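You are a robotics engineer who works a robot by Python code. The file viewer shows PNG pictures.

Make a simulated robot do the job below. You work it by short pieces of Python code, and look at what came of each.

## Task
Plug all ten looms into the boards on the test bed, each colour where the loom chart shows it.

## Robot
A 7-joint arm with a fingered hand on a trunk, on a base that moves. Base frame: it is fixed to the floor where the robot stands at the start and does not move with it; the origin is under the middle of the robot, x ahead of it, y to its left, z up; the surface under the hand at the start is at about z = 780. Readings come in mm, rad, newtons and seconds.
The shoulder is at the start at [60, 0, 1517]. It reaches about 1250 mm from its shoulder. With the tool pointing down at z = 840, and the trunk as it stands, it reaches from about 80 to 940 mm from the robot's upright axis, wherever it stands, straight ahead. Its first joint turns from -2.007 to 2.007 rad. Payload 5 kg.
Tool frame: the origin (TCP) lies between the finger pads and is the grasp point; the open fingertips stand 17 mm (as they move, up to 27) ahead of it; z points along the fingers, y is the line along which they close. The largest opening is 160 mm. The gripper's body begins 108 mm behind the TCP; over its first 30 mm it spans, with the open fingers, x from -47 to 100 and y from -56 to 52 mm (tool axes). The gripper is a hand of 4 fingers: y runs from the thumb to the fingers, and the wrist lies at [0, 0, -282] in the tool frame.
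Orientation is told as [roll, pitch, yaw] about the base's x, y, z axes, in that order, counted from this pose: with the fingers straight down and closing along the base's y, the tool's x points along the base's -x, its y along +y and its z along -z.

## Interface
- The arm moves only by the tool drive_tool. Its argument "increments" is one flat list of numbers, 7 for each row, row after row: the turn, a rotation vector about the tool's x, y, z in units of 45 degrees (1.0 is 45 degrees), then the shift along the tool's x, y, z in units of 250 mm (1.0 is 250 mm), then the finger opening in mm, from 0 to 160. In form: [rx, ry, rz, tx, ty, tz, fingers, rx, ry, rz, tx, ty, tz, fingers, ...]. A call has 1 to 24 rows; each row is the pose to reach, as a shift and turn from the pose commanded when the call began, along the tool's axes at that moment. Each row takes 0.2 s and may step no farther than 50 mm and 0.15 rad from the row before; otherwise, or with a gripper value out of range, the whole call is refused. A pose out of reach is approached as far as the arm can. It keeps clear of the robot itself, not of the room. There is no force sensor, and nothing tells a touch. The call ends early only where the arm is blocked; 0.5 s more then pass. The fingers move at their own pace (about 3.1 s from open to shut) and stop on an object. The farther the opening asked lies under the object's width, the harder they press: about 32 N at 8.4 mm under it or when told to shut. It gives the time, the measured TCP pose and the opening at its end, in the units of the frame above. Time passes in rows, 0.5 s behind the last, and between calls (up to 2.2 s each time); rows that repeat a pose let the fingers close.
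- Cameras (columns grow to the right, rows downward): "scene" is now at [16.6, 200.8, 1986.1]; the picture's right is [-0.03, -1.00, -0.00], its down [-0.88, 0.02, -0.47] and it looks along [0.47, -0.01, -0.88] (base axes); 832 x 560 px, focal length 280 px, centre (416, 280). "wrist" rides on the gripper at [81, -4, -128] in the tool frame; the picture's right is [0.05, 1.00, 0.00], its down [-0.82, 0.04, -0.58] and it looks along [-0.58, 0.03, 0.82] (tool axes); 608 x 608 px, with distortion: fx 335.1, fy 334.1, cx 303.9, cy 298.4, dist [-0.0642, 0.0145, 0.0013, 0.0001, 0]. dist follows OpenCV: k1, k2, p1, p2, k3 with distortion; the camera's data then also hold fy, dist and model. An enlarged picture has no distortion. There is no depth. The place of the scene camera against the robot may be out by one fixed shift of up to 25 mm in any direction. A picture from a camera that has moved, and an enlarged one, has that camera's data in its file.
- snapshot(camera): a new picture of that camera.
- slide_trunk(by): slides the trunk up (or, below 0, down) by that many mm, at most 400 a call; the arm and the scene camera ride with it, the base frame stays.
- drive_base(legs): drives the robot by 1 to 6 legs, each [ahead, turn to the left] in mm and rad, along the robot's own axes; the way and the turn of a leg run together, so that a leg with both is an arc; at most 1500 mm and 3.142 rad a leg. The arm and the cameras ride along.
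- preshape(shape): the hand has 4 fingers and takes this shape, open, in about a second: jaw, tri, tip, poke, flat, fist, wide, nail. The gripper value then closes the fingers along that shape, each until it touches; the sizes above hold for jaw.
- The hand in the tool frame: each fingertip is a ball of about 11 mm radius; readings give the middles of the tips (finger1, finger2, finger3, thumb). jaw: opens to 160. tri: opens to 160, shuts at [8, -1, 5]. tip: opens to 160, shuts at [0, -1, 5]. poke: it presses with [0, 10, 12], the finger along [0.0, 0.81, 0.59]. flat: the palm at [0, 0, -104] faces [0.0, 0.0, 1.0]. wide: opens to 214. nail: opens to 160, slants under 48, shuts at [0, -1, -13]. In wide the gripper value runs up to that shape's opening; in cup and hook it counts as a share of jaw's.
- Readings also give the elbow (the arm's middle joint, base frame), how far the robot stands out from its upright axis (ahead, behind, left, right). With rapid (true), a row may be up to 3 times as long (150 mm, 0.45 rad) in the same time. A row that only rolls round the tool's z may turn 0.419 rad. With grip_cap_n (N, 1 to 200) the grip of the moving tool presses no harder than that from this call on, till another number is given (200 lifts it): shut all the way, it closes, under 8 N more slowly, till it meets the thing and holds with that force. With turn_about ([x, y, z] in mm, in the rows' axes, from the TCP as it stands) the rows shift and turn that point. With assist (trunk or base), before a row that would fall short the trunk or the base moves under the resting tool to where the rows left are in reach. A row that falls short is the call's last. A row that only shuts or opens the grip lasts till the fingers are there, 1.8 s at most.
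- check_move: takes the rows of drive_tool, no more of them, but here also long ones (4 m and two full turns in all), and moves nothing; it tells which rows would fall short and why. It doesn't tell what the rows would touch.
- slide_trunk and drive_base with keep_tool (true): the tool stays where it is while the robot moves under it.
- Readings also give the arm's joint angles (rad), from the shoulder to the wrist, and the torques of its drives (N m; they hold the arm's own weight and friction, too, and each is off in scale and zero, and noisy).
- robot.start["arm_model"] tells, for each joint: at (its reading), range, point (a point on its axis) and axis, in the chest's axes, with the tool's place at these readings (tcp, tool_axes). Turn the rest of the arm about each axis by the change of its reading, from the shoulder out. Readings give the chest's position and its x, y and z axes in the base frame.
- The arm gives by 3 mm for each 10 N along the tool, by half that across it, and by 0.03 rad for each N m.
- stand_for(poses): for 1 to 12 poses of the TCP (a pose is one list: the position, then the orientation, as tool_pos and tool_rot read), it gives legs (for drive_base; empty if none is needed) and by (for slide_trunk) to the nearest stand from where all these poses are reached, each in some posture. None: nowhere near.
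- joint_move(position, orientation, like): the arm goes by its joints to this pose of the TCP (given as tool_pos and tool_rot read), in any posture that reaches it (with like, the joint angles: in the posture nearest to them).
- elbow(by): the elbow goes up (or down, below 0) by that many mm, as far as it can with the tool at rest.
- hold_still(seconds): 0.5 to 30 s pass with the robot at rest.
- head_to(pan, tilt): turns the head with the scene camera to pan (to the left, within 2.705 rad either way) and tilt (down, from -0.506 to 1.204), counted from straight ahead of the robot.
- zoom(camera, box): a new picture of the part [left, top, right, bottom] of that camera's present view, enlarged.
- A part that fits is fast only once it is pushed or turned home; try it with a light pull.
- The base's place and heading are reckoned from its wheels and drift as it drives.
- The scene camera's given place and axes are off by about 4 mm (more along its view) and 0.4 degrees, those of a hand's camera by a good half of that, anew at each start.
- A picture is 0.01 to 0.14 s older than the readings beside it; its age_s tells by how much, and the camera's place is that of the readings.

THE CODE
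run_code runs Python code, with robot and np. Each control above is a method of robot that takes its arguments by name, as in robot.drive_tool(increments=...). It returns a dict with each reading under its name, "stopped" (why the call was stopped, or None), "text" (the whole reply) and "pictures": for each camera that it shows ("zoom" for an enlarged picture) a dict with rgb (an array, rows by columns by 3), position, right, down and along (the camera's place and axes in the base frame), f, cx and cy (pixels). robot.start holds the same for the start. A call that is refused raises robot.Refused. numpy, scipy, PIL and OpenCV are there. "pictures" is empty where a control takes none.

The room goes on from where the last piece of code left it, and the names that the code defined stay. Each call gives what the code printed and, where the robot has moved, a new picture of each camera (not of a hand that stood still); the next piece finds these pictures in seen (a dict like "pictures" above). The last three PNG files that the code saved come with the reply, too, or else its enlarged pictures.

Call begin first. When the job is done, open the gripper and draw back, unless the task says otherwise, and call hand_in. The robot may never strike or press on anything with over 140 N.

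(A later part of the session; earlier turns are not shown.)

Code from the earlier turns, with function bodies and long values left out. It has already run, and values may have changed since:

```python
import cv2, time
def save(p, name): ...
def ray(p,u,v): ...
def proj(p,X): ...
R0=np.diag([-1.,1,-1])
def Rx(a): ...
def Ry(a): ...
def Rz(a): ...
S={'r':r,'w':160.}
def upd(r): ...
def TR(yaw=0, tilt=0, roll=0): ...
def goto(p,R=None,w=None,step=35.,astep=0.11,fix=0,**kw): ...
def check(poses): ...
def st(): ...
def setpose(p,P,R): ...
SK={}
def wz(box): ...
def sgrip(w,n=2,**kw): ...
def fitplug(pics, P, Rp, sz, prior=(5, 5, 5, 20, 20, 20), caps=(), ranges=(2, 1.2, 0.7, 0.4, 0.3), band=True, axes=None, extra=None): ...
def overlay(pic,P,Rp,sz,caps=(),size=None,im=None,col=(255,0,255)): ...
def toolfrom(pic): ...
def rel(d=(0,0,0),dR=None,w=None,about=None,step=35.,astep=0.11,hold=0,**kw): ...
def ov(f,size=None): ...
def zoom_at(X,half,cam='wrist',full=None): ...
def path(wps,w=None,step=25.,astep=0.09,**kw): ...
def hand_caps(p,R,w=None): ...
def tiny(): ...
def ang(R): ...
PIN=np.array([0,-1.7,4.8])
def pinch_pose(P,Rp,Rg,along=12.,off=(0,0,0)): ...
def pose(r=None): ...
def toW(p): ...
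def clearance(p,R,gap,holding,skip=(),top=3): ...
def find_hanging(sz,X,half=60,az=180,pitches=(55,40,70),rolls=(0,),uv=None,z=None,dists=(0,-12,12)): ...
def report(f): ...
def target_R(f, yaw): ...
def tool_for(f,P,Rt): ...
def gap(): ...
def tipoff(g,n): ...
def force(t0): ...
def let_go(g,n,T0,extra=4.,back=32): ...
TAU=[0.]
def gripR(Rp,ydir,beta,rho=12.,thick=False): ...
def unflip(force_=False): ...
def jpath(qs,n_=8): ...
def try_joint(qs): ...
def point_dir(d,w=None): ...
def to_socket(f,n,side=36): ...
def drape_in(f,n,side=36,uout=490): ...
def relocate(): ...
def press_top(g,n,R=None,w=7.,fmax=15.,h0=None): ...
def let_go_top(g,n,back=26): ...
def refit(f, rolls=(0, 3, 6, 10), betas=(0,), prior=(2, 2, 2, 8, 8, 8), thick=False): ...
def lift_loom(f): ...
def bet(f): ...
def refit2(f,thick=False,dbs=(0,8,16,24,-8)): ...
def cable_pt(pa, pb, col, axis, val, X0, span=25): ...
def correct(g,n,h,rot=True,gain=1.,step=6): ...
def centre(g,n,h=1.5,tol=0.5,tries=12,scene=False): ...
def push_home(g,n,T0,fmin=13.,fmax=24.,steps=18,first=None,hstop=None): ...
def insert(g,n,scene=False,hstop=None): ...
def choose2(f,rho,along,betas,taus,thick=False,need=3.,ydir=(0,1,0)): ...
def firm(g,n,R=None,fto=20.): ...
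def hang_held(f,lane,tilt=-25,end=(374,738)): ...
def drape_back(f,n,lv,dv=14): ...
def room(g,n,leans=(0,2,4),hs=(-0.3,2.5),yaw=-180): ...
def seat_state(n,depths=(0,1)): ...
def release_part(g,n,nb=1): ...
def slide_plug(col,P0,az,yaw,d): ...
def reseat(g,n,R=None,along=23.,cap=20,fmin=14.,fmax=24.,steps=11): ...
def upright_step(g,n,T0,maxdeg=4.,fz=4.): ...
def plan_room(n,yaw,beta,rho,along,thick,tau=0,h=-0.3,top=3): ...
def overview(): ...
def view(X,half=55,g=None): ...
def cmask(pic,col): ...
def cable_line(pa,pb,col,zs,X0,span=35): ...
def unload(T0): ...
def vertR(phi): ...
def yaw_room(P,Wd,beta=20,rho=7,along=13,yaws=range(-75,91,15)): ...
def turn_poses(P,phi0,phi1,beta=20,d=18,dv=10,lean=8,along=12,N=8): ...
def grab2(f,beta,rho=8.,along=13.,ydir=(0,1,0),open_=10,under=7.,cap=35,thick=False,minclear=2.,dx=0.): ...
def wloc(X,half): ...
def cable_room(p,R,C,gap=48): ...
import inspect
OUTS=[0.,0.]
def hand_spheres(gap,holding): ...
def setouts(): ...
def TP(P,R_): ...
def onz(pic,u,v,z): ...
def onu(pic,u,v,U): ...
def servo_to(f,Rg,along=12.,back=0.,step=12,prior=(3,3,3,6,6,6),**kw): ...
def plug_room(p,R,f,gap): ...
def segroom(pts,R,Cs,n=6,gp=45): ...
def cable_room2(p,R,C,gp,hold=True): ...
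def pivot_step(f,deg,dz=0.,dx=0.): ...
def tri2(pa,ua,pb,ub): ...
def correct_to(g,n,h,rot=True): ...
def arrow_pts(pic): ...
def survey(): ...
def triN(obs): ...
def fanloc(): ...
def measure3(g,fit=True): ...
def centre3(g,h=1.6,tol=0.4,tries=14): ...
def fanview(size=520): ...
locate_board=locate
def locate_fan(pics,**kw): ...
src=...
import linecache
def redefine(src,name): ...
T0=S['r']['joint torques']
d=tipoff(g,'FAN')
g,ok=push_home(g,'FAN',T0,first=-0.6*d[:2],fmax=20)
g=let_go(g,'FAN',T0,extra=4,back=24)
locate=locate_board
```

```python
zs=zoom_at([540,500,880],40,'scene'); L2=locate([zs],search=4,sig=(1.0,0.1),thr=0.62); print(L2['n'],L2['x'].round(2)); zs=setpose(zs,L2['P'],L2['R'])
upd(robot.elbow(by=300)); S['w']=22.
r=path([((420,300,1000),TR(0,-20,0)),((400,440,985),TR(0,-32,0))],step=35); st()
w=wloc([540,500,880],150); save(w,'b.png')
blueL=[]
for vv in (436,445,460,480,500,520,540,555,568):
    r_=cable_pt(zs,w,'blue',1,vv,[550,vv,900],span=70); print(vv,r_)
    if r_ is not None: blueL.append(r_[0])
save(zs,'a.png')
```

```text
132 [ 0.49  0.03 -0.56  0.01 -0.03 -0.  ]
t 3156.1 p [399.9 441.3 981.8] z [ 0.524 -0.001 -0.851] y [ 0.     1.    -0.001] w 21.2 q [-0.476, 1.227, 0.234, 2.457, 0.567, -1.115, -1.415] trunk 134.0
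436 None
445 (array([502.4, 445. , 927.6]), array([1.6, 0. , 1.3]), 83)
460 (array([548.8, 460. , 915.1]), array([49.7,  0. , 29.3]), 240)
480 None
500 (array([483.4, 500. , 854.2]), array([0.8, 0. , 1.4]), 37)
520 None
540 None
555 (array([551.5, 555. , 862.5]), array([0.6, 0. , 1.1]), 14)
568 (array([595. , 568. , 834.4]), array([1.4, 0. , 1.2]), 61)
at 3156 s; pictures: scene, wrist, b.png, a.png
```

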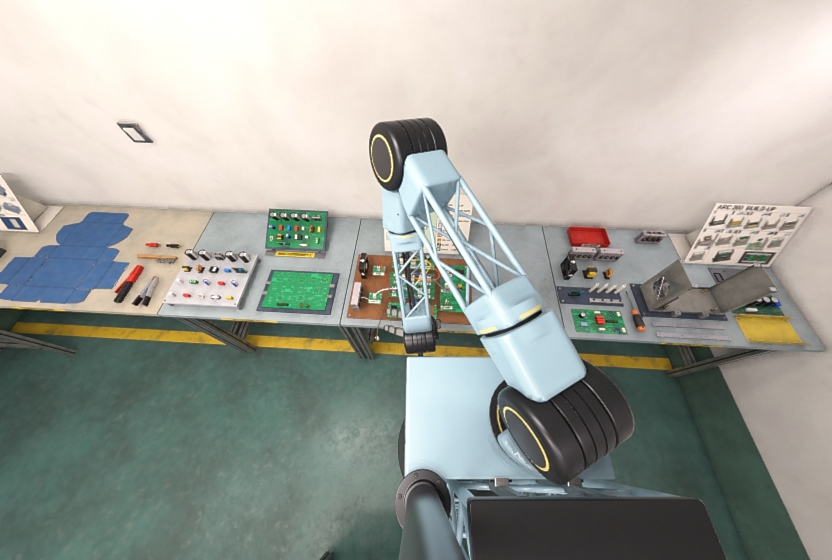

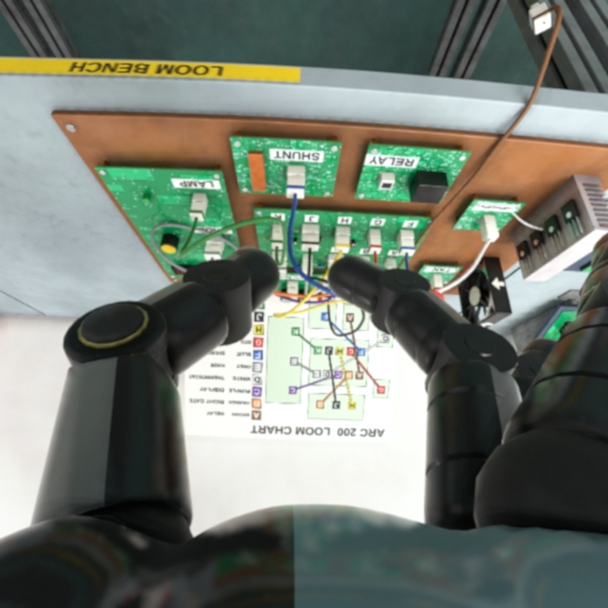

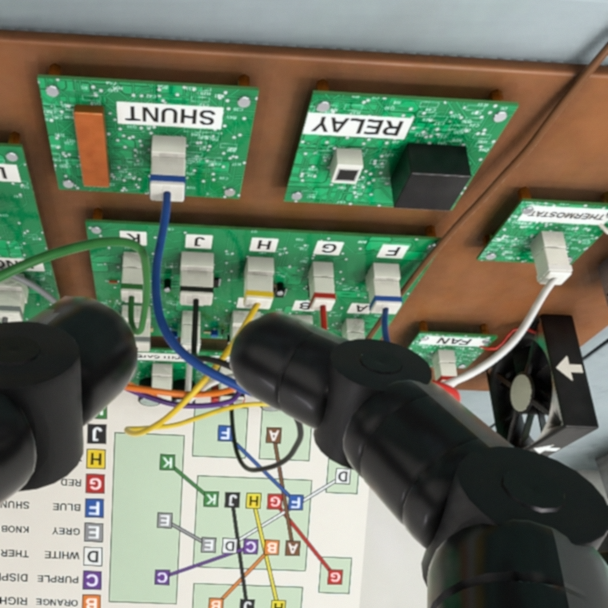

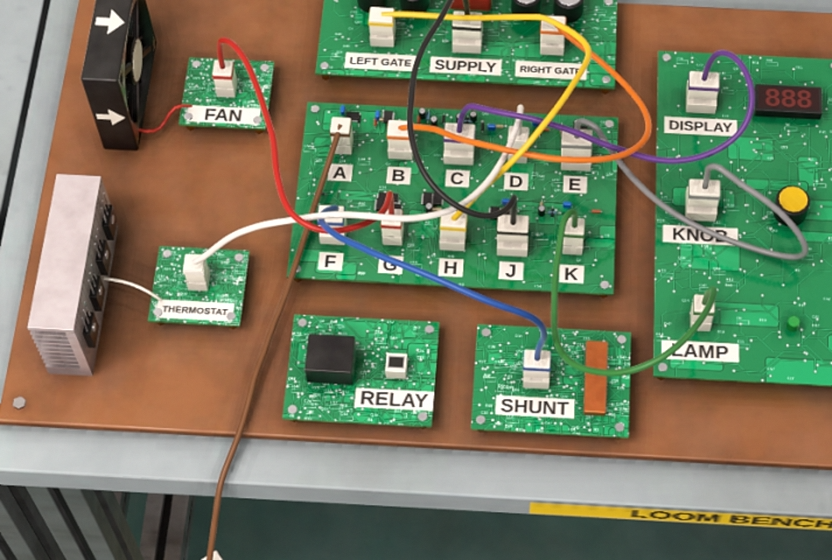

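```python
r=path([((370,560,900),TR(5,-22,0)),((358,625,790),TR(10,-22,0))],step=25); st()
z1=zoom_at([408,638,712],45); res=[]
for ro in (-60,-30,30,60):
    res.append(find_hanging('s',[408,638,712],z=z1,pitches=(85,),rolls=(ro,),dists=(0,-12,12)))
fn_=max(res,key=lambda f:f['q'])
r=path([((365,590,790),TR(45,-22,0))],step=20)
z2=zoom_at([408,638,712],45)
save(np.hstack([ov(fn_,600),cv2.resize(z2['rgb'],(600,600))]),'a.png'); print(fn_['R'].round(2))
```

```text
t 3159.0 p [358.7 626.4 790. ] z [ 0.372  0.064 -0.926] y [-0.176  0.984 -0.003] w 21.8 q [-0.698, 1.534, 0.288, 1.902, 0.714, -0.794, -1.665] trunk 134.0
 hanging [411.6 639.1 693.7] nose [-0.15 -0.01 -0.99] pitch 81.4 az -174.9 | wid [-0.95  0.26  0.14] 0.34
 hanging [408.9 636.8 698.8] nose [ 0.03 -0.02 -1.  ] pitch 87.8 az -39.5 | wid [-0.59  0.81 -0.04] 0.34
 hanging [420.9 640.6 684.2] nose [-0.15 -0.07 -0.99] pitch 80.4 az -156.5 | wid [ 0.29  0.95 -0.11] 0.28
 hanging [400.3 635.1 707.4] nose [ 0.02 -0.03 -1.  ] pitch 88.0 az -62.7 | wid [ 0.8   0.59 -0.01] 0.41
[[-0.59  0.8   0.02]
 [ 0.8   0.59 -0.03]
 [-0.04 -0.01 -1.  ]]
at 3161 s; pictures: scene, wrist, a.png
```

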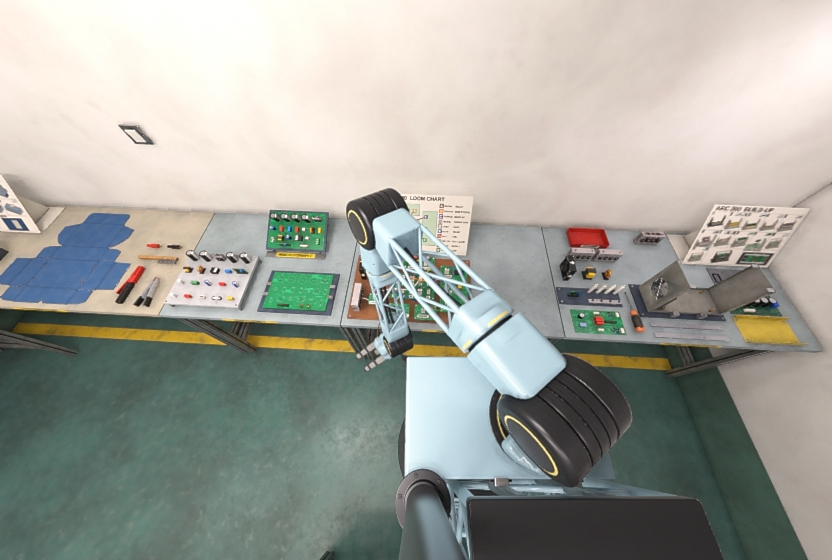

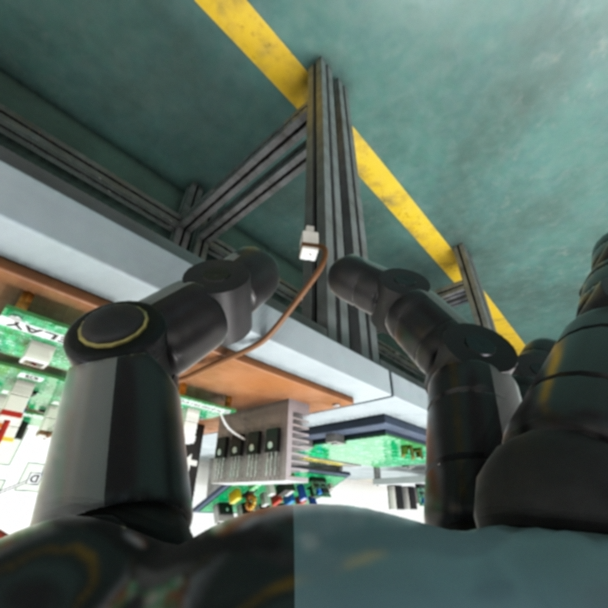

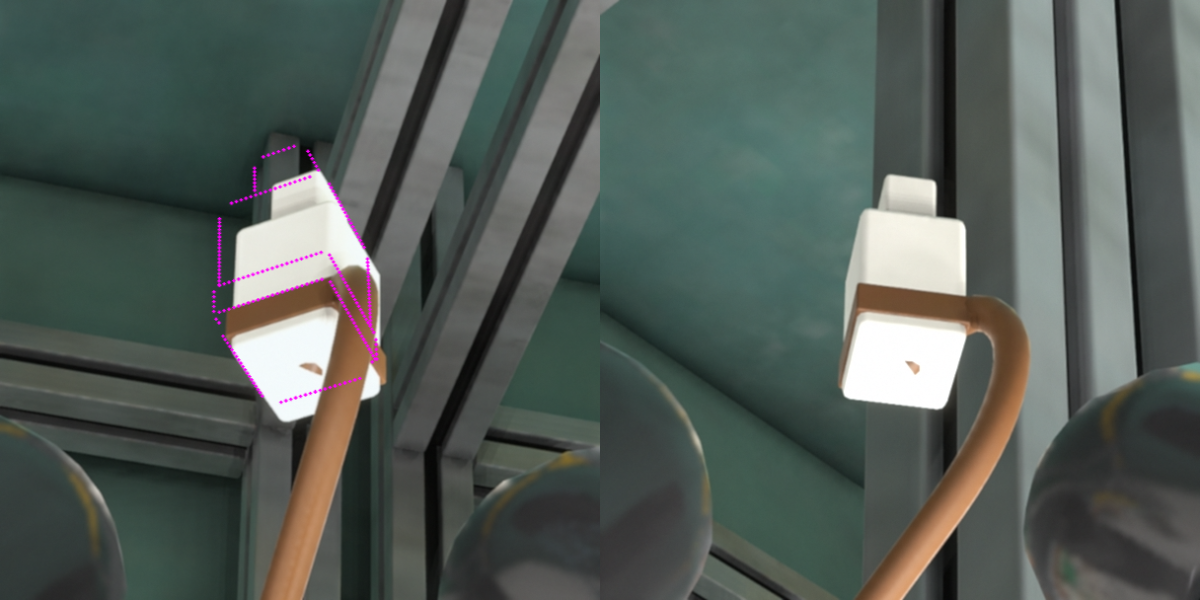

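```python
Pc=tri2(z1,(303*608/600,300*608/600),z2,(303*608/600,300*608/600)); print(Pc.round(1))
p,R=toolfrom(z2); caps=hand_caps(p,R); res=[]
for yw in (-62,28,-50,40):
    for dz in (-10,-7):
        k=fitplug([z1,z2],Pc+[0,0,dz],Rz(yw)@R0,'s',prior=(5,5,5,10,10,10),caps=None,ranges=(3,2,1.2,0.7,0.4,0.3)); res.append(k); print(yw,k['P'].round(1),ang(k['R']),round(k['q'],2))
fn_=max(res,key=lambda f:f['q']); fn_.update(pic=z2,tp=p,tR=R,caps=caps,sz='s',Pt=R.T@(fn_['P']-p),Rt=R.T@fn_['R'])
k=608/600
hook=[tri2(z1,(355*k,275*k),z2,(398*k,312*k)),tri2(z1,(350*k,340*k),z2,(412*k,360*k)),tri2(z1,(300*k,530*k),z2,(330*k,520*k))]; print(np.round(hook,1))
save(np.hstack([overlay(z1,fn_['P'],fn_['R'],'s',caps,600),ov(fn_,600)]),'a.png')
```

```text
[408.5 638.1 709.4]
Traceback (most recent call last):
  File "code18", line 78, in fitplug
    ms=[m for m in (measure(p,*PR(x),bx,rg,caps,band) for p in pics) if m is not None]
                   ^^^^^^^^^^^^^^^^^^^^^^^^^^^^^^^^^^^^^^^^^^^^^^^^^
  File "code18", line 78, in <genexpr>
    ms=[m for m in (measure(p,*PR(x),bx,rg,caps,band) for p in pics) if m is not None]
                    ~~~~~~~^^^^^^^^^^^^^^^^^^^^^^^^^^
  File "code66", line 5, in measure
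    m=_measure0(pic,P,Rp,bx,rng_mm,caps,band)
  File "code18", line 51, in measure
    cl=[(Rp.T@(a-P),Rp.T@(b-P),r) for a,b,r in caps]+[(np.array([0,0,-20.]),np.array([0,0,-30.]),2.3)]
                                               ^^^^
TypeError: 'NoneType' object is not iterable
at 3161 s; pictures: none, as the robot has not moved
```

```python
res=[]
for yw in (-62,28,-50,40):
    for dz in (-9,-6):
        k=fitplug([z1,z2],Pc+[0,0,dz],Rz(yw)@R0,'s',prior=(5,5,5,10,10,10),caps=[],ranges=(3,2,1.2,0.7,0.4,0.3)); res.append(k); print(yw,k['P'].round(1),ang(k['R']),round(k['q'],2))
fn_=max(res,key=lambda f:f['q']); fn_.update(pic=z2,tp=p,tR=R,caps=caps,sz='s',Pt=R.T@(fn_['P']-p),Rt=R.T@fn_['R'])
k=608/600
hook=[tri2(z1,(355*k,275*k),z2,(398*k,312*k)),tri2(z1,(350*k,340*k),z2,(412*k,360*k)),tri2(z1,(300*k,530*k),z2,(330*k,520*k))]; print(np.round(hook,1))
for pic in (z1,z2):
  for yw in (-62,28):
    for dd in (-10,0,10):
        d0=ray(pic,*proj(pic,fn_['P'])[0]); kk=fitplug([pic],fn_['P']+d0*dd,Rz(yw)@R0,'s',prior=(10,10,10,10,10,10),caps=[],ranges=(3,2,1.2,0.7,0.4,0.3)); print('   single',yw,kk['P'].round(1),round(kk['q'],2))
save(np.hstack([overlay(z1,fn_['P'],fn_['R'],'s',[],600),ov(fn_,600)]),'a.png')
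```

```text
-62 [408.9 638.7 701.4] nose [-0. -0. -1.] pitch 89.8 az -159.9 | wid [ 0.78  0.62 -0.  ] 0.77
-62 [408.9 638.7 701.4] nose [-0. -0. -1.] pitch 89.8 az -160.6 | wid [ 0.78  0.62 -0.  ] 0.77
28 [408.9 638.9 700.3] nose [-0.03 -0.   -1.  ] pitch 88.1 az -174.7 | wid [-0.66  0.75  0.02] 0.55
28 [408.5 638.6 700.9] nose [-0.02 -0.01 -1.  ] pitch 88.4 az -148.3 | wid [-0.64  0.76  0.  ] 0.47
-50 [408.9 638.7 701.4] nose [-0. -0. -1.] pitch 89.8 az -160.0 | wid [ 0.78  0.62 -0.  ] 0.76
-50 [408.9 638.7 701.4] nose [-0. -0. -1.] pitch 89.8 az -161.0 | wid [ 0.78  0.62 -0.  ] 0.77
40 [408.9 638.8 700.4] nose [-0.03 -0.01 -1.  ] pitch 88.0 az -165.0 | wid [-0.66  0.75  0.02] 0.55
40 [408.8 639.  700.4] nose [-0.04  0.01 -1.  ] pitch 87.7 az 169.4 | wid [-0.67  0.74  0.03] 0.55
[[397.  641.  716. ]
 [394.6 639.7 726.2]
 [403.7 637.2 744. ]]
   single -62 [407.5 638.4 702.8] 0.8
   single -62 [407.6 638.4 702.7] 0.8
   single -62 [407.8 638.5 702.6] 0.8
   single 28 [404.  636.7 706.6] 0.5
   single 28 [406.3 637.3 704. ] 0.56
   single 28 [409.3 638.1 700.7] 0.6
   single -62 [407.8 637.5 702.8] 0.94
   single -62 [407.9 637.6 702.6] 0.95
   single -62 [408.1 637.7 702.4] 0.96
   single 28 [415.9 646.6 689.9] 0.82
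   single 28 [416.  646.7 689.7] 0.82
   single 28 [416.2 647.  689.4] 0.82
at 3161 s; pictures: a.png
```

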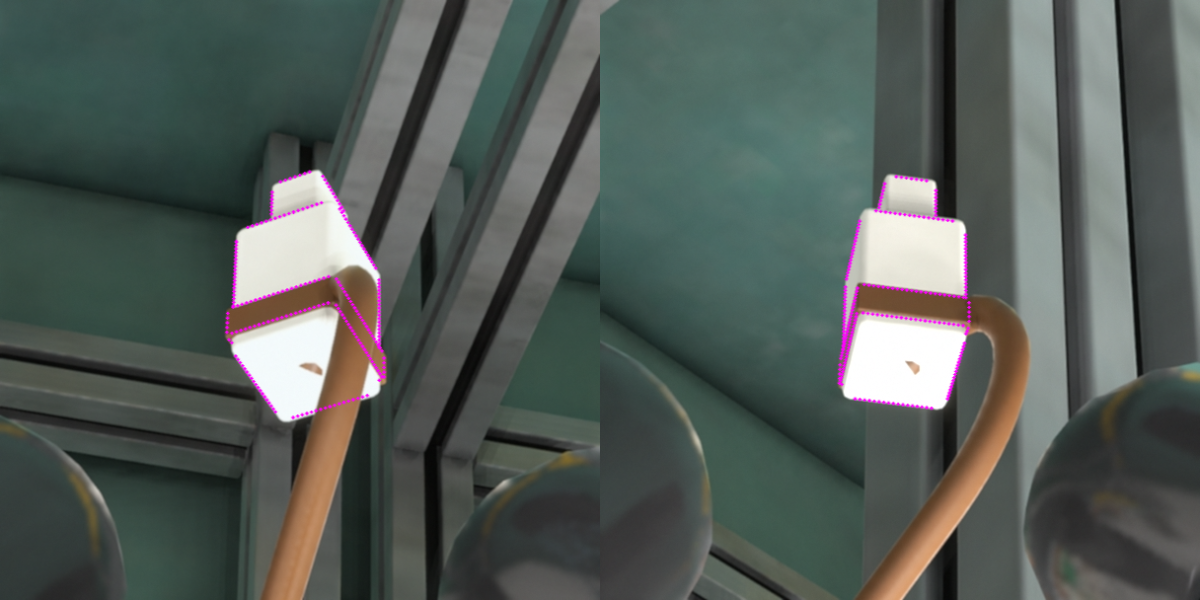

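```python
OUTS[0]=OUTS[1]=0; P=np.array([408.3,638.2,702.2])
for yaw in (-20,-15,-10,-5,0):
    print('width',yaw,[ (t,r_,min(clearance(pinch_pose(P,R0,Rz(yaw)@R0@Rx(-r_)@Ry(-t),13)-(Rz(yaw)@R0@Rx(-r_)@Ry(-t))[:,2]*b,Rz(yaw)@R0@Rx(-r_)@Ry(-t),47,False,top=1)[0][0] for b in (0,22,45))) for t,r_ in ((15,5),(20,5),(25,5),(25,0))])
for yaw in (30,45,55,65,75):
    row=[]
    for out,up,t,r_ in ((0,0,22,3),(10,5,22,-4),(20,10,22,-4),(20,10,22,-10),(10,5,22,-14)):
        Rg=Rz(yaw)@R0@Rx(-r_)@Ry(-t); row.append(clearance(pinch_pose(P+[-out,0,up],R0,Rg,13),Rg,47,False,top=1)[0][0])
    print('twist',yaw,row)
tiny()
```

```text
width -20 [(15, 5, -24.1), (20, 5, -23.5), (25, 5, -23.2), (25, 0, -23.2)]
width -15 [(15, 5, -24.1), (20, 5, -21.8), (25, 5, -19.6), (25, 0, -18.4)]
width -10 [(15, 5, -16.8), (20, 5, -15.3), (25, 5, -14.4), (25, 0, -10.7)]
width -5 [(15, 5, -9.8), (20, 5, -8.5), (25, 5, -6.2), (25, 0, -2.3)]
width 0 [(15, 5, -0.0), (20, 5, 2.0), (25, 5, 4.5), (25, 0, 7.2)]
twist 30 [7.5, 20.7, 30.7, 33.3, 24.6]
twist 45 [-8.2, 6.3, 16.3, 21.1, 13.9]
twist 55 [-17.7, -2.5, 7.5, 13.1, 6.4]
twist 65 [-24.9, -10.3, -0.3, 6.0, -0.3]
twist 75 [-28.6, -16.9, -6.9, 0.1, -6.0]
at 3161 s; pictures: t.png
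```

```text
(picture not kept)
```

```python
fn_['P']=P.copy(); TAU[0]=-12
Rg=gripR(fn_['R'],(0,1,0),22,2,True); p_=pinch_pose(P,fn_['R'],Rg,12); print(Rg[:,1].round(2),[clearance(p_-Rg[:,2]*b,Rg,47,False,top=1)[0] for b in (0,22,45)])
def pin_pose(pin,R_): return np.array(pin,float)-R_@PIN
wp=[(pin_pose([388,638,722],Rg),Rg),(pin_pose([376,636,752],Rz(15)@Rg),Rz(15)@Rg),(pin_pose([374,634,762],Rz(40)@Rg),Rz(40)@Rg),(pin_pose([376,634,762],Rz(70)@Rg),Rz(70)@Rg)]
print([clearance(q,R_,42,False,top=1)[0] for q,R_ in wp]); print(check([(p_-Rg[:,2]*45,Rg),(p_,Rg)]+wp)); tiny()
```

```text
[-0.44  0.9   0.04] [(11.5, 'bench', 'thumb2'), (18.7, 'bench', 'thumb2'), (27.0, 'bench', 'thumb2')]
[(32.4, 'bench', 'thumb2'), (33.2, 'bench', 'thumb2'), (22.1, 'bench', 'thumb2'), (11.3, 'bench', 'thumb2')]
every row is in reach
fingertips at the last pose, as now bent (base frame): [[349.0, 531.0, 772.0], [454.0, 561.0, 760.0], [356.0, 588.0, 792.0], [499.0, 558.0, 761.0]]
at 3161 s; pictures: scene, wrist, t.png
```

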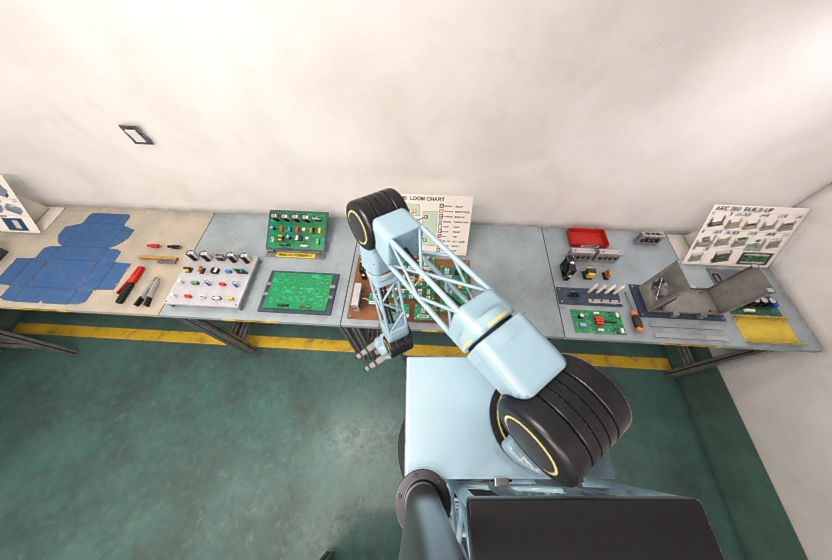

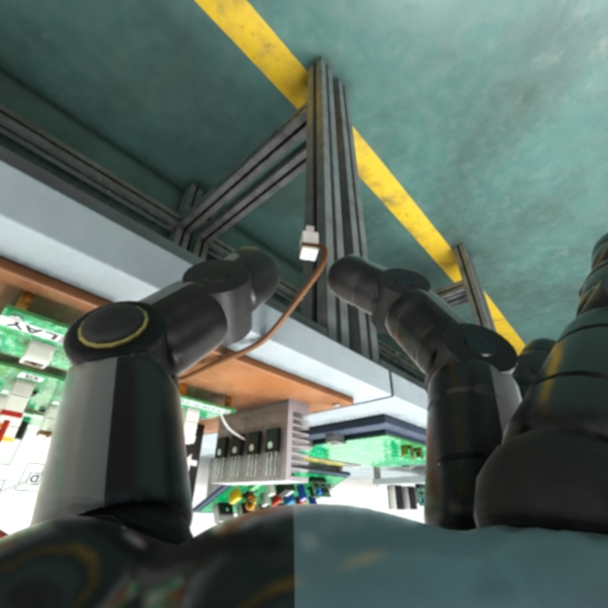

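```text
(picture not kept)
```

```python
try:
    f=grab2(fn_,22,2,12,open_=13,under=4,cap=8,thick=True,minclear=3); print(S['r']['grip_width']); save(ov(f,500),'a.png')
except RuntimeError as e: print(e)
TAU[0]=0; save(wz([204,170,404,370]),'b.png')
```

```text
clear [(11.5, 'bench', 'thumb2'), (30.4, 'beam', 'thumb2')]
  back 45 [409.9 637.1 701.4] 0.83
  back 22 [409.  639.2 701.1] 0.81
  back 0 [409.2 637.8 700. ] 0.87
 before Pt [ 4.56 -2.11 15.8 ] nose_t [ 0.37  -0.039  0.928] wid_t [-0.906  0.206  0.369] q 0.86
 in hand Pt [ 4.9  -0.5  13.92] nose_t [ 0.379 -0.011  0.925] wid_t [-0.918  0.123  0.378] q 0.85 | finger in plug [14.6  3.3 -9.5] thumb [-15.   -1.1 -11. ]
 beta 22.3 gap 29.9 [[30.5, 101.8, 1.6], [0.2, 14.5, 6.3], [-29.8, 104.0, 0.6], [0.8, -15.4, 3.8]]
9.2
at 3167 s; pictures: scene, wrist, a.png, b.png
```

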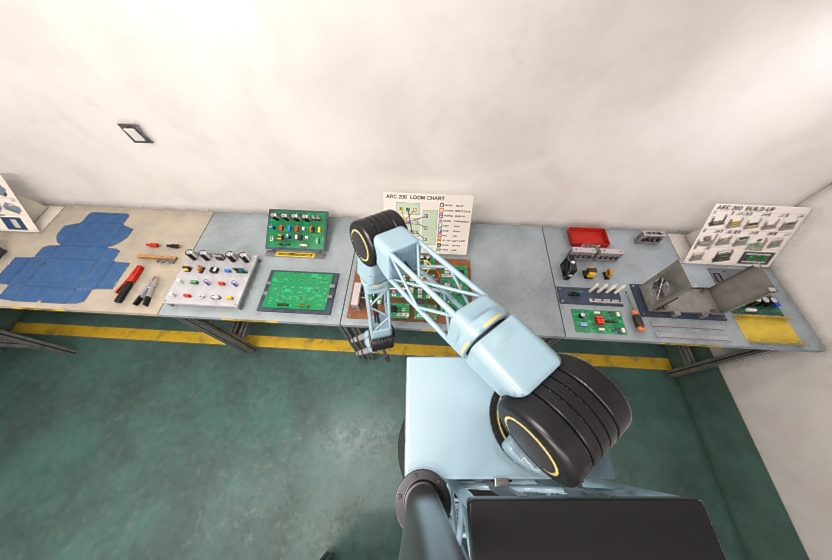

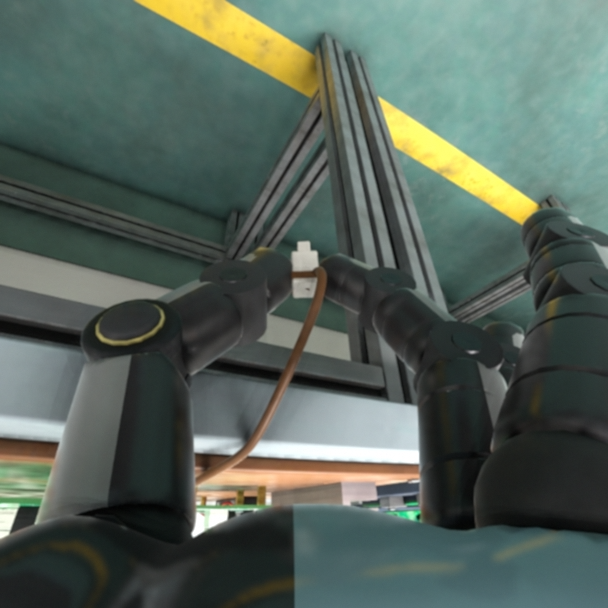

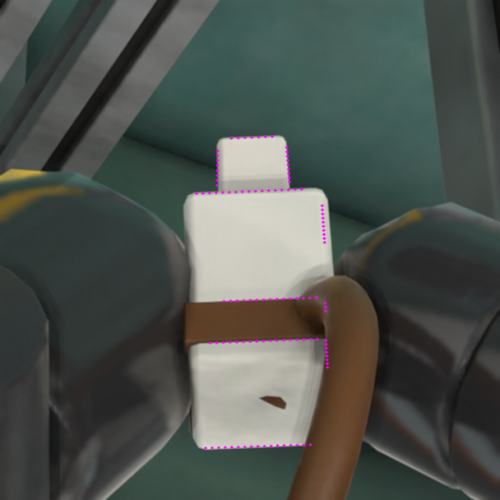

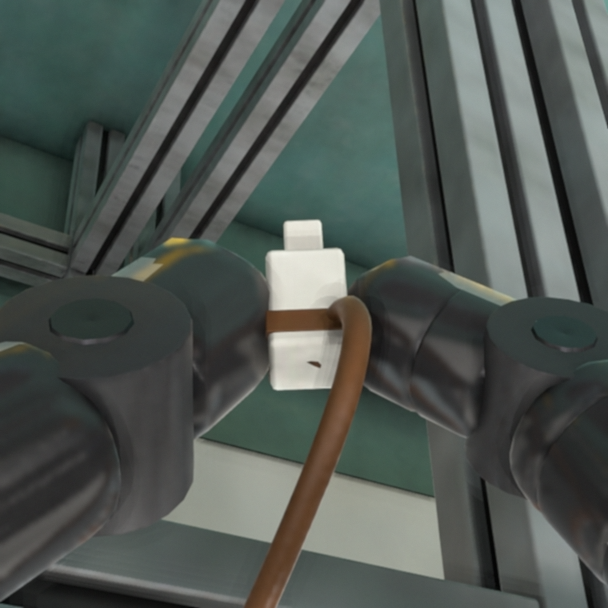

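```python
sgrip(0,2,grip_cap_n=12)
r=path(wp,step=8,astep=0.07); st(); print(gap(),S['r']['grip_width'])
f=refit2(f,True); report(f); print(f['P'].round(1),ang(f['R']))
save(wz([204,170,404,370]),'b.png')
```

```text
t 3172.9 p [377.  631.1 765.8] z [-0.066  0.365 -0.929] y [-0.993 -0.112  0.027] w 8.4 q [-0.539, 1.501, 0.119, 1.84, -0.588, -0.421, -2.086] trunk 131.0
28.0 8.4
 in hand Pt [ 4.83 -0.36 13.51] nose_t [ 0.365 -0.07   0.928] wid_t [-0.93   0.03   0.368] q 1.00 | finger in plug [13.   2.1 -9.9] thumb [-15.    0.5  -9.7]
[375.7 632.5 751.2] nose [ 0.04  0.01 -1.  ] pitch 87.6 az 12.7 | wid [-0.14  0.99  0.  ]
at 3173 s; pictures: scene, wrist, b.png
```

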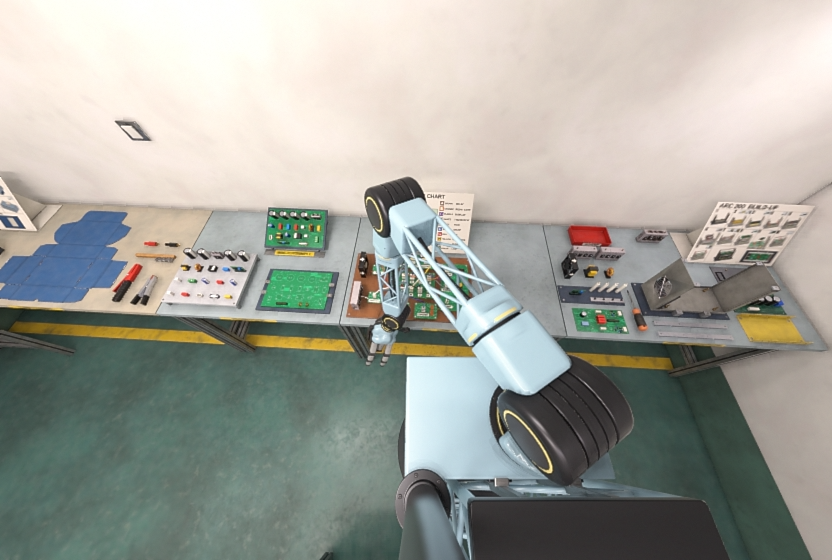

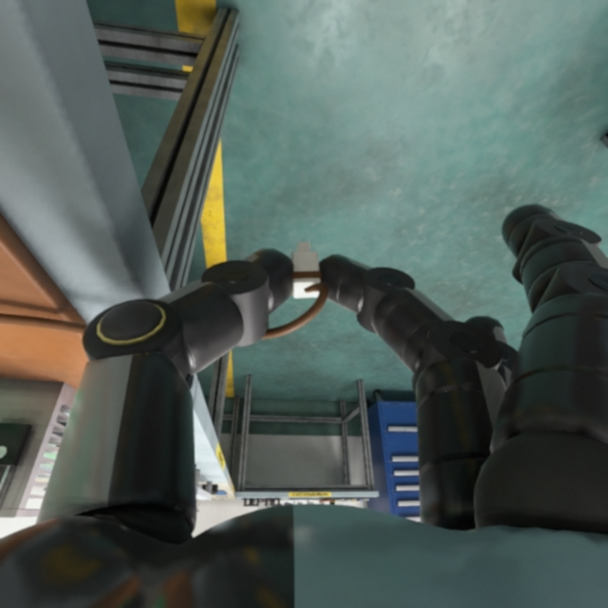

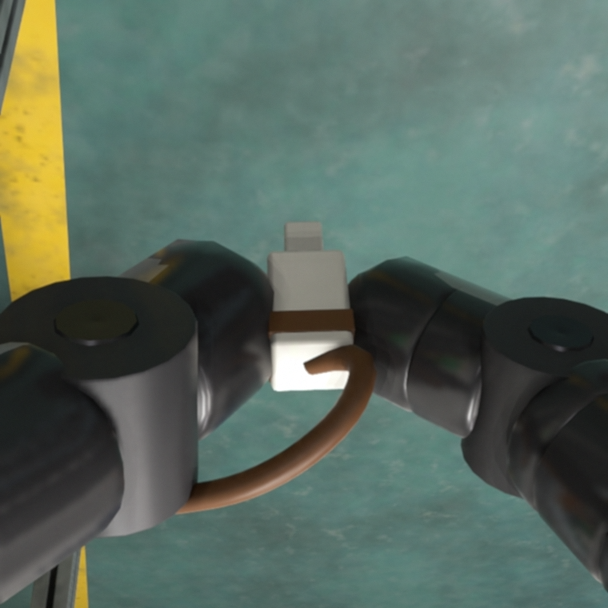

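```python
sgrip(17,6); save(wz([154,100,454,400]),'b.png')
p,R=pose(); r=path([(p+[-4,-22,14],R),(p+[-10,-40,40],R),(np.array([358,620,795.]),TR(8,-22,0))],step=8,w=22.); S['w']=22.; st()
z1=zoom_at([408,638,712],50); save(z1,'a.png')
```

```text
t 3181.7 p [356.8 621.1 794.9] z [ 0.366  0.056 -0.929] y [-0.144  0.99   0.003] w 21.5 q [-0.709, 1.468, 0.283, 1.967, 0.735, -0.778, -1.62] trunk 152.0
at 3182 s; pictures: scene, wrist, b.png, a.png
```

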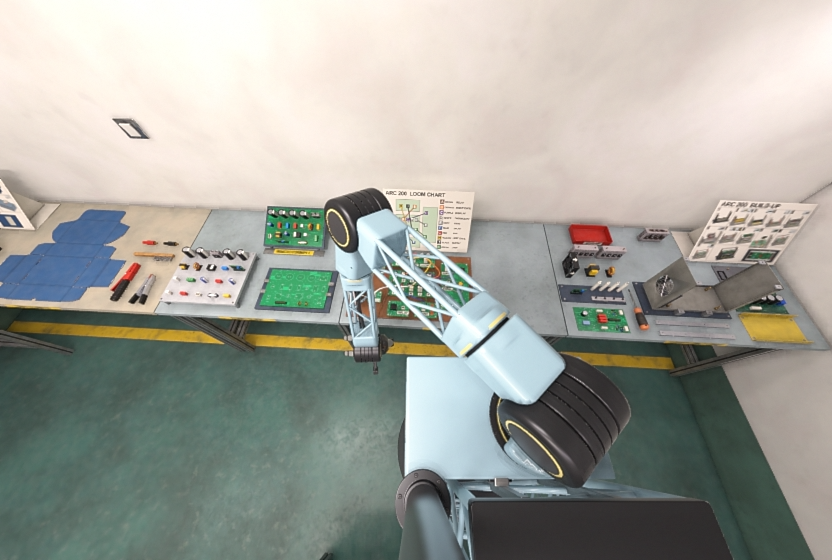

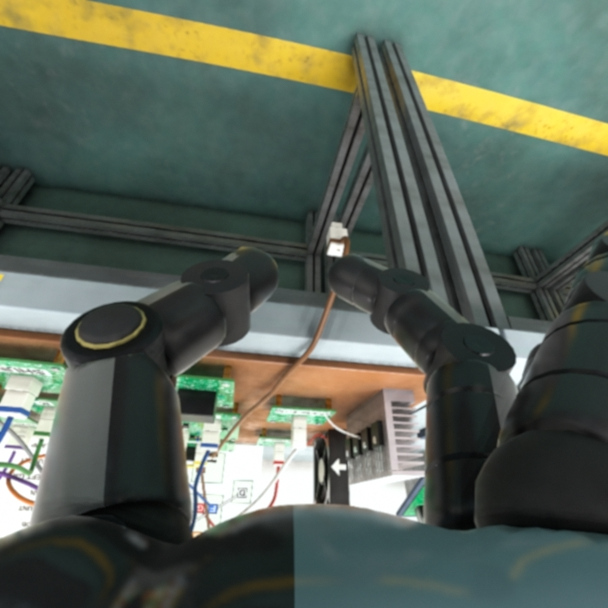

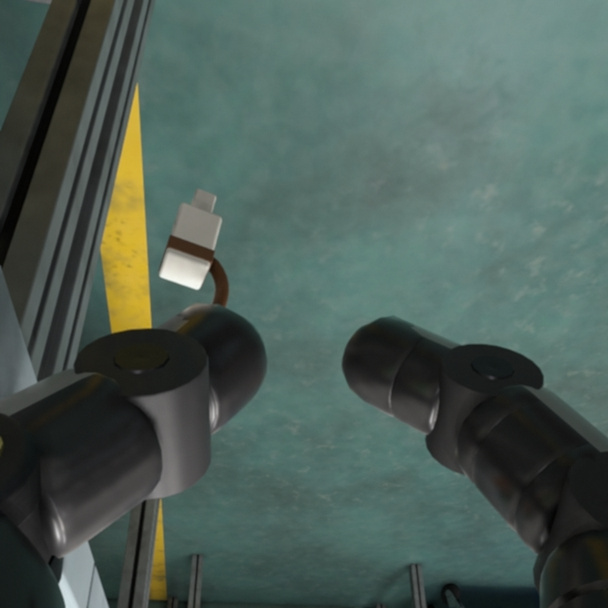

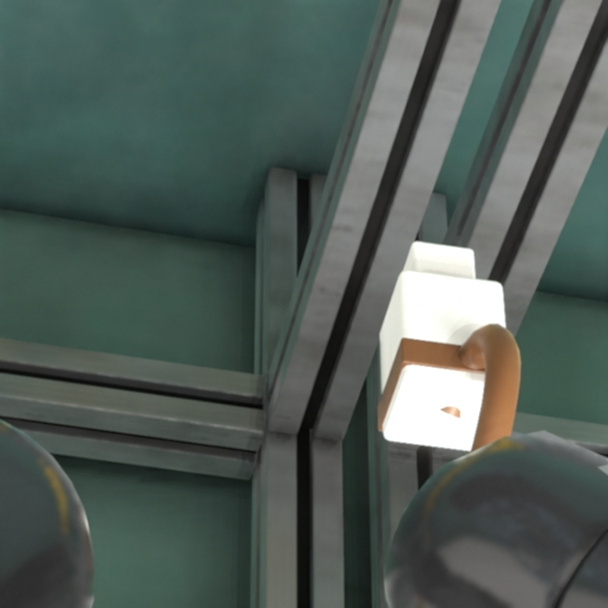

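```python
Xb=onz(z1,448,345,712); print(Xb.round(1))
goto([358,655,790],TR(8,-22,0),step=15); z2=zoom_at(Xb,45); p,R=toolfrom(z2); caps=hand_caps(p,R)
res=[]
for yw in (0,90,-12,78):
    for dz in (-10,-7):
        k=fitplug([z1,z2],Xb+[0,0,dz],Rz(yw)@R0,'s',prior=(6,6,6,10,10,10),caps=[],ranges=(3,2,1.2,0.7,0.4,0.3)); res.append(k); print(yw,k['P'].round(1),ang(k['R']),round(k['q'],2))
fn_=max(res,key=lambda f:f['q']); 
for yw in (0,90):
    kk=fitplug([z2],fn_['P'],Rz(yw)@fn_['R'],'s',prior=(10,10,10,10,10,10),caps=caps,ranges=(3,2,1.2,0.7,0.4,0.3)); print('   single',yw,kk['P'].round(1),ang(kk['R']),round(kk['q'],2))
fn_.update(pic=z2,tp=p,tR=R,caps=caps,sz='s',Pt=R.T@(fn_['P']-p),Rt=R.T@fn_['R'])
save(np.hstack([overlay(z1,fn_['P'],fn_['R'],'s',[],600),ov(fn_,600)]),'a.png')
```

```text
[409.4 655.8 712. ]
0 [409.9 655.5 703.3] nose [ 0.06  0.01 -1.  ] pitch 86.2 az 9.9 | wid [-0.11  0.99  0.  ] 0.37
0 [410.4 655.3 704.8] nose [-0.01 -0.01 -1.  ] pitch 89.0 az -137.6 | wid [-0.01  1.   -0.01] 0.66
90 [406.5 654.7 704.5] nose [-0.05 -0.02 -1.  ] pitch 87.1 az -160.1 | wid [-1.   -0.03  0.05] 0.47
90 [410.9 654.8 704.9] nose [ 0.01 -0.01 -1.  ] pitch 89.2 az -62.2 | wid [-1.   -0.03 -0.01] 0.61
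-12 [410.5 655.5 704.3] nose [ 0.14  0.03 -0.99] pitch 82.0 az 10.4 | wid [-0.09  1.    0.01] 0.4
-12 [410.4 655.3 704.8] nose [-0.01 -0.01 -1.  ] pitch 89.1 az -133.6 | wid [-0.01  1.   -0.01] 0.67
78 [406.6 654.7 704.4] nose [-0.05 -0.02 -1.  ] pitch 87.1 az -159.2 | wid [-1.   -0.03  0.05] 0.47
78 [411.1 654.8 705. ] nose [ 0.06 -0.01 -1.  ] pitch 86.6 az -9.2 | wid [-1.   -0.01 -0.06] 0.5
   single 0 [409.1 655.2 706.7] nose [-0.   -0.01 -1.  ] pitch 89.5 az -106.3 | wid [-0.02  1.   -0.01] 0.83
   single 90 [400.6 654.  716.4] nose [ 0.06 -0.01 -1.  ] pitch 86.8 az -8.0 | wid [-1.   -0.02 -0.06] 0.67
at 3183 s; pictures: scene, wrist, a.png
```

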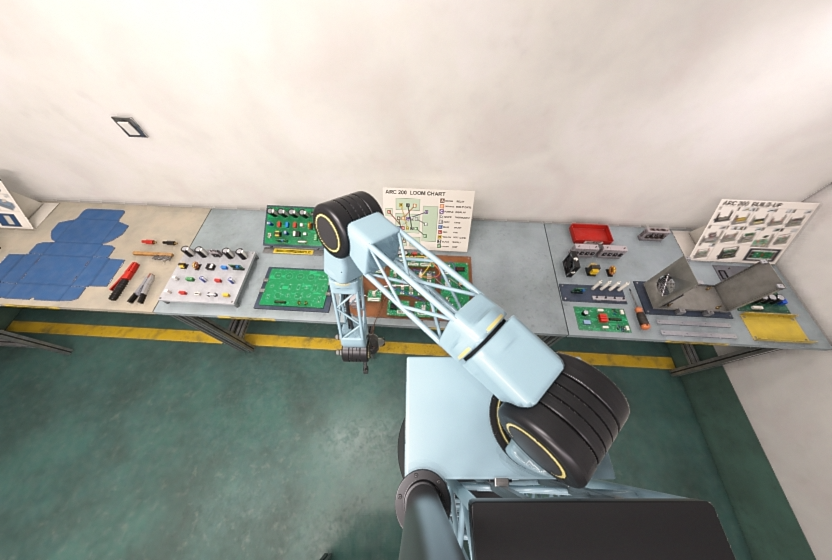

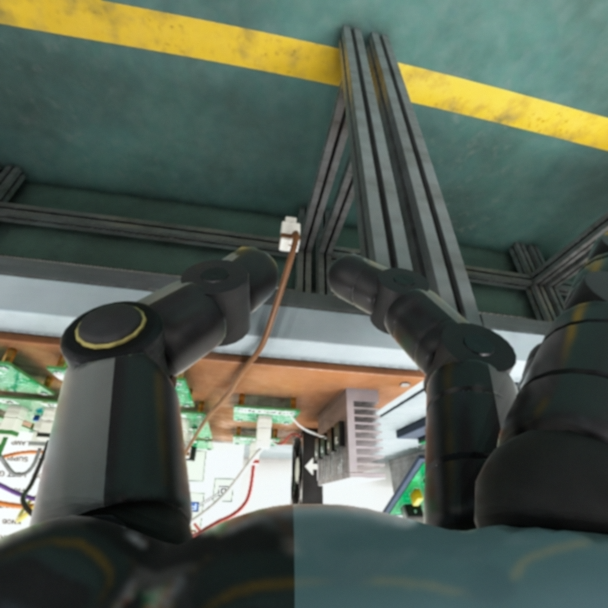

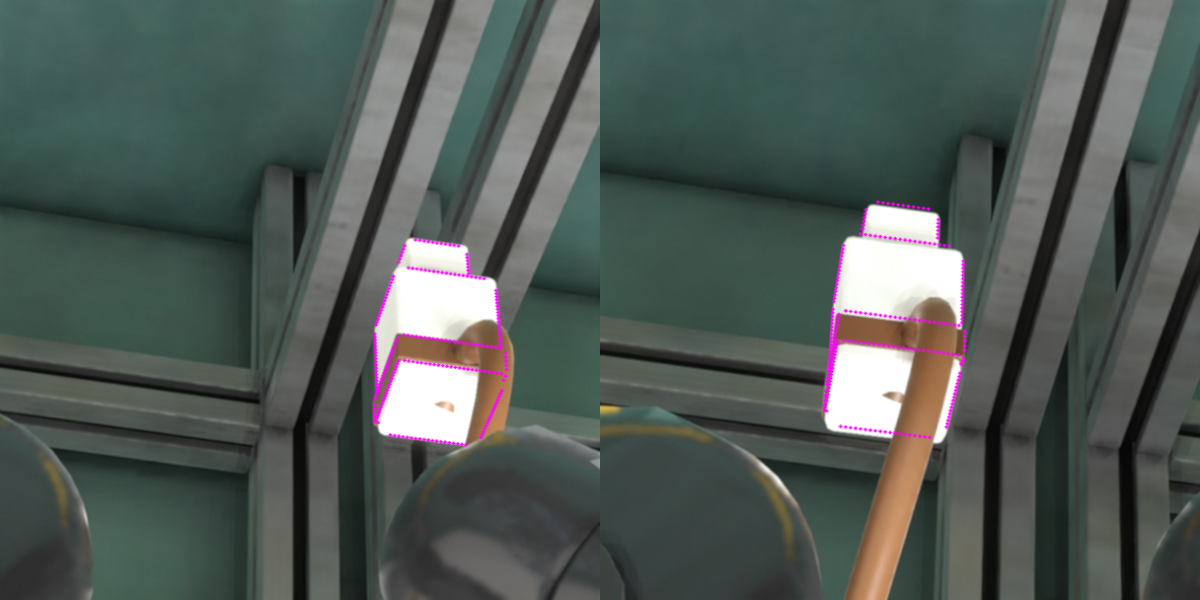

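```python
fn_['P']=np.array([409.3,655.2,706.3]); TAU[0]=6
Rg=gripR(fn_['R'],(0,1,0),22,6,False); p_=pinch_pose(fn_['P'],fn_['R'],Rg,13); print([clearance(p_-Rg[:,2]*b,Rg,47,False,top=1)[0] for b in (0,22,45)])
try:
    f=grab2(fn_,22,6,13.5,open_=11,under=4,cap=8,thick=False,minclear=3); print(S['r']['grip_width']); save(ov(f,500),'a.png')
except RuntimeError as e: print(e)
TAU[0]=0; save(wz([204,170,404,370]),'b.png')
```

```text
[(15.4, 'bench', 'outer-30'), (23.2, 'bench', 'outer-30'), (36.1, 'bench', 'thumb')]
 clear [(15.4, 'bench', 'outer-30'), (34.2, 'beam', 'outer-30')]
  back 45 [406.8 653.9 709.3] 0.72
  back 22 [407.9 654.5 707.9] 0.74
  back 0 [408.6 654.7 706.3] 0.73
 before Pt [ 5.04 -2.98 17.88] nose_t [ 0.37  -0.107  0.923] wid_t [-0.058  0.989  0.138] q 0.78
 in hand Pt [ 4.97 -2.37 17.19] nose_t [ 0.374 -0.072  0.925] wid_t [-0.025  0.996  0.088] q 0.88 | finger in plug [  0.5  15.6 -13.6] thumb [ -0.6 -16.5 -13. ]
 beta 22.0 gap 32.1 [[30.3, 105.8, -0.1], [-0.4, 14.2, 6.4], [-30.1, 100.3, 2.1], [0.4, -17.9, 3.9]]
11.2
at 3188 s; pictures: scene, wrist, a.png, b.png
```

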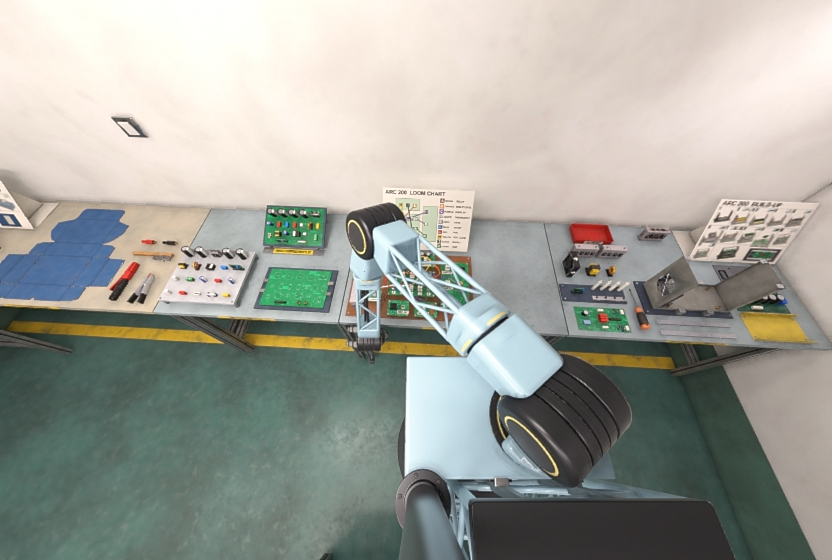

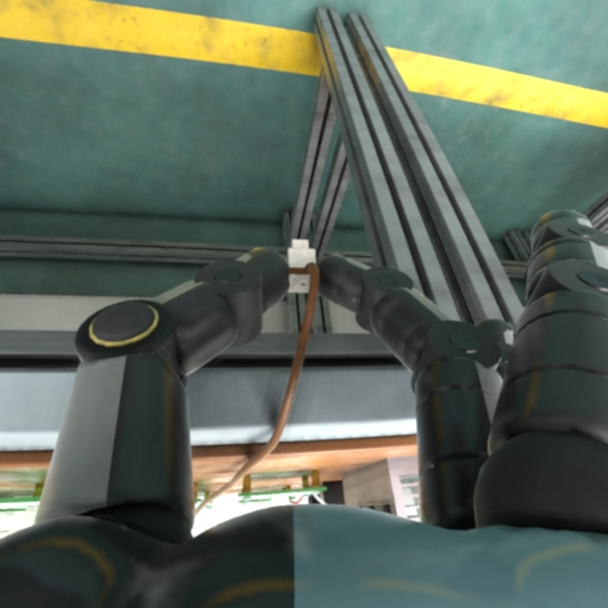

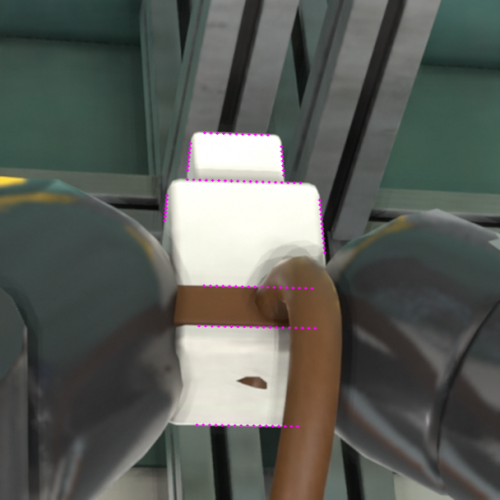

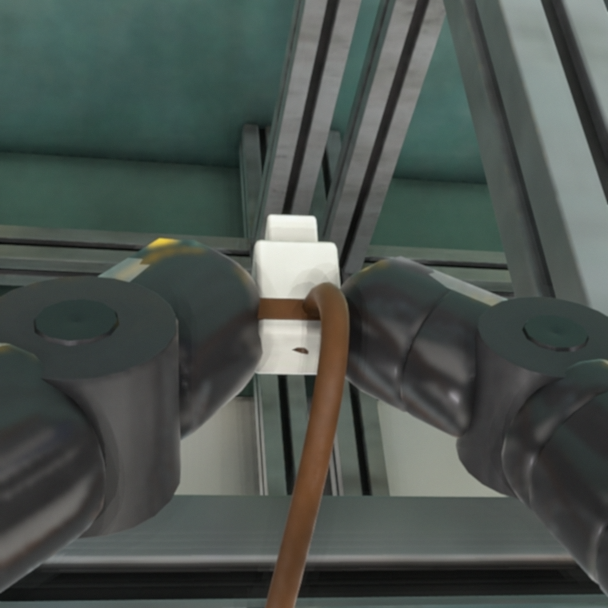

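```python
for cap in (13,17,20):
    sgrip(0,3,grip_cap_n=cap); print(cap,gap(),S['r']['grip_width'])
    if S['r']['grip_width']<9: break
f=refit2(f); report(f); print(bet(f)); setouts()
p,R=pose(); Rt,Rp=target_R(f,0); print(Rt.round(2))
wp=[(p+[-22,0,20],R),(np.array([378,640,810.]),R),(np.array([400,590,865.]),Rt),(tool_for(f,[440,540,850],Rt),Rt)]
print([clearance(q,R_,gap(),True,top=1)[0] for q,R_ in wp]); X=SK['REL']
print(clearance(tool_for(f,X+[0,0,-0.3],Rt),Rt,gap(),True,skip=('sREL','pREL')))
r=path(wp,step=12); f=refit2(f); report(f); print(bet(f),gap(),S['r']['grip_width']); st()
view([520,560,850],50,f)
```

```text
13 30.0 10.7
17 30.0 10.6
20 30.0 10.6
 in hand Pt [ 4.92 -2.19 16.81] nose_t [ 0.372 -0.087  0.924] wid_t [-0.017  0.995  0.101] q 0.89 | finger in plug [  0.3  13.9 -13.3] thumb [ -0.6 -16.1 -12.5]
22.0
[[-0.93 -0.06  0.37]
 [-0.02  0.99  0.1 ]
 [-0.37  0.09 -0.92]]
[(29.9, 'bench', 'outer-30'), (55.1, 'bench', 'outer-30'), (77.2, 'sink', 'outer-30'), (59.9, 'relb', 'thumb')]
[(3.3, 'relay', 'finger'), (11.8, 'relb', 'thumb'), (23.6, 'bed', 'thumb')]
 in hand Pt [ 4.77 -2.2  17.03] nose_t [ 0.372 -0.085  0.924] wid_t [-0.028  0.994  0.103] q 0.95 | finger in plug [  0.7  13.9 -13.4] thumb [ -0.5 -16.1 -12.6]
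21.9 30.0 10.6
t 3195.4 p [438.  541.9 868.2] z [ 0.377  0.099 -0.921] y [-0.054  0.995  0.085] w 10.6 q [-0.456, 1.307, 0.257, 2.159, 0.511, -0.785, -1.522] trunk 158.0
at 3195 s; pictures: scene, wrist, a.png
```

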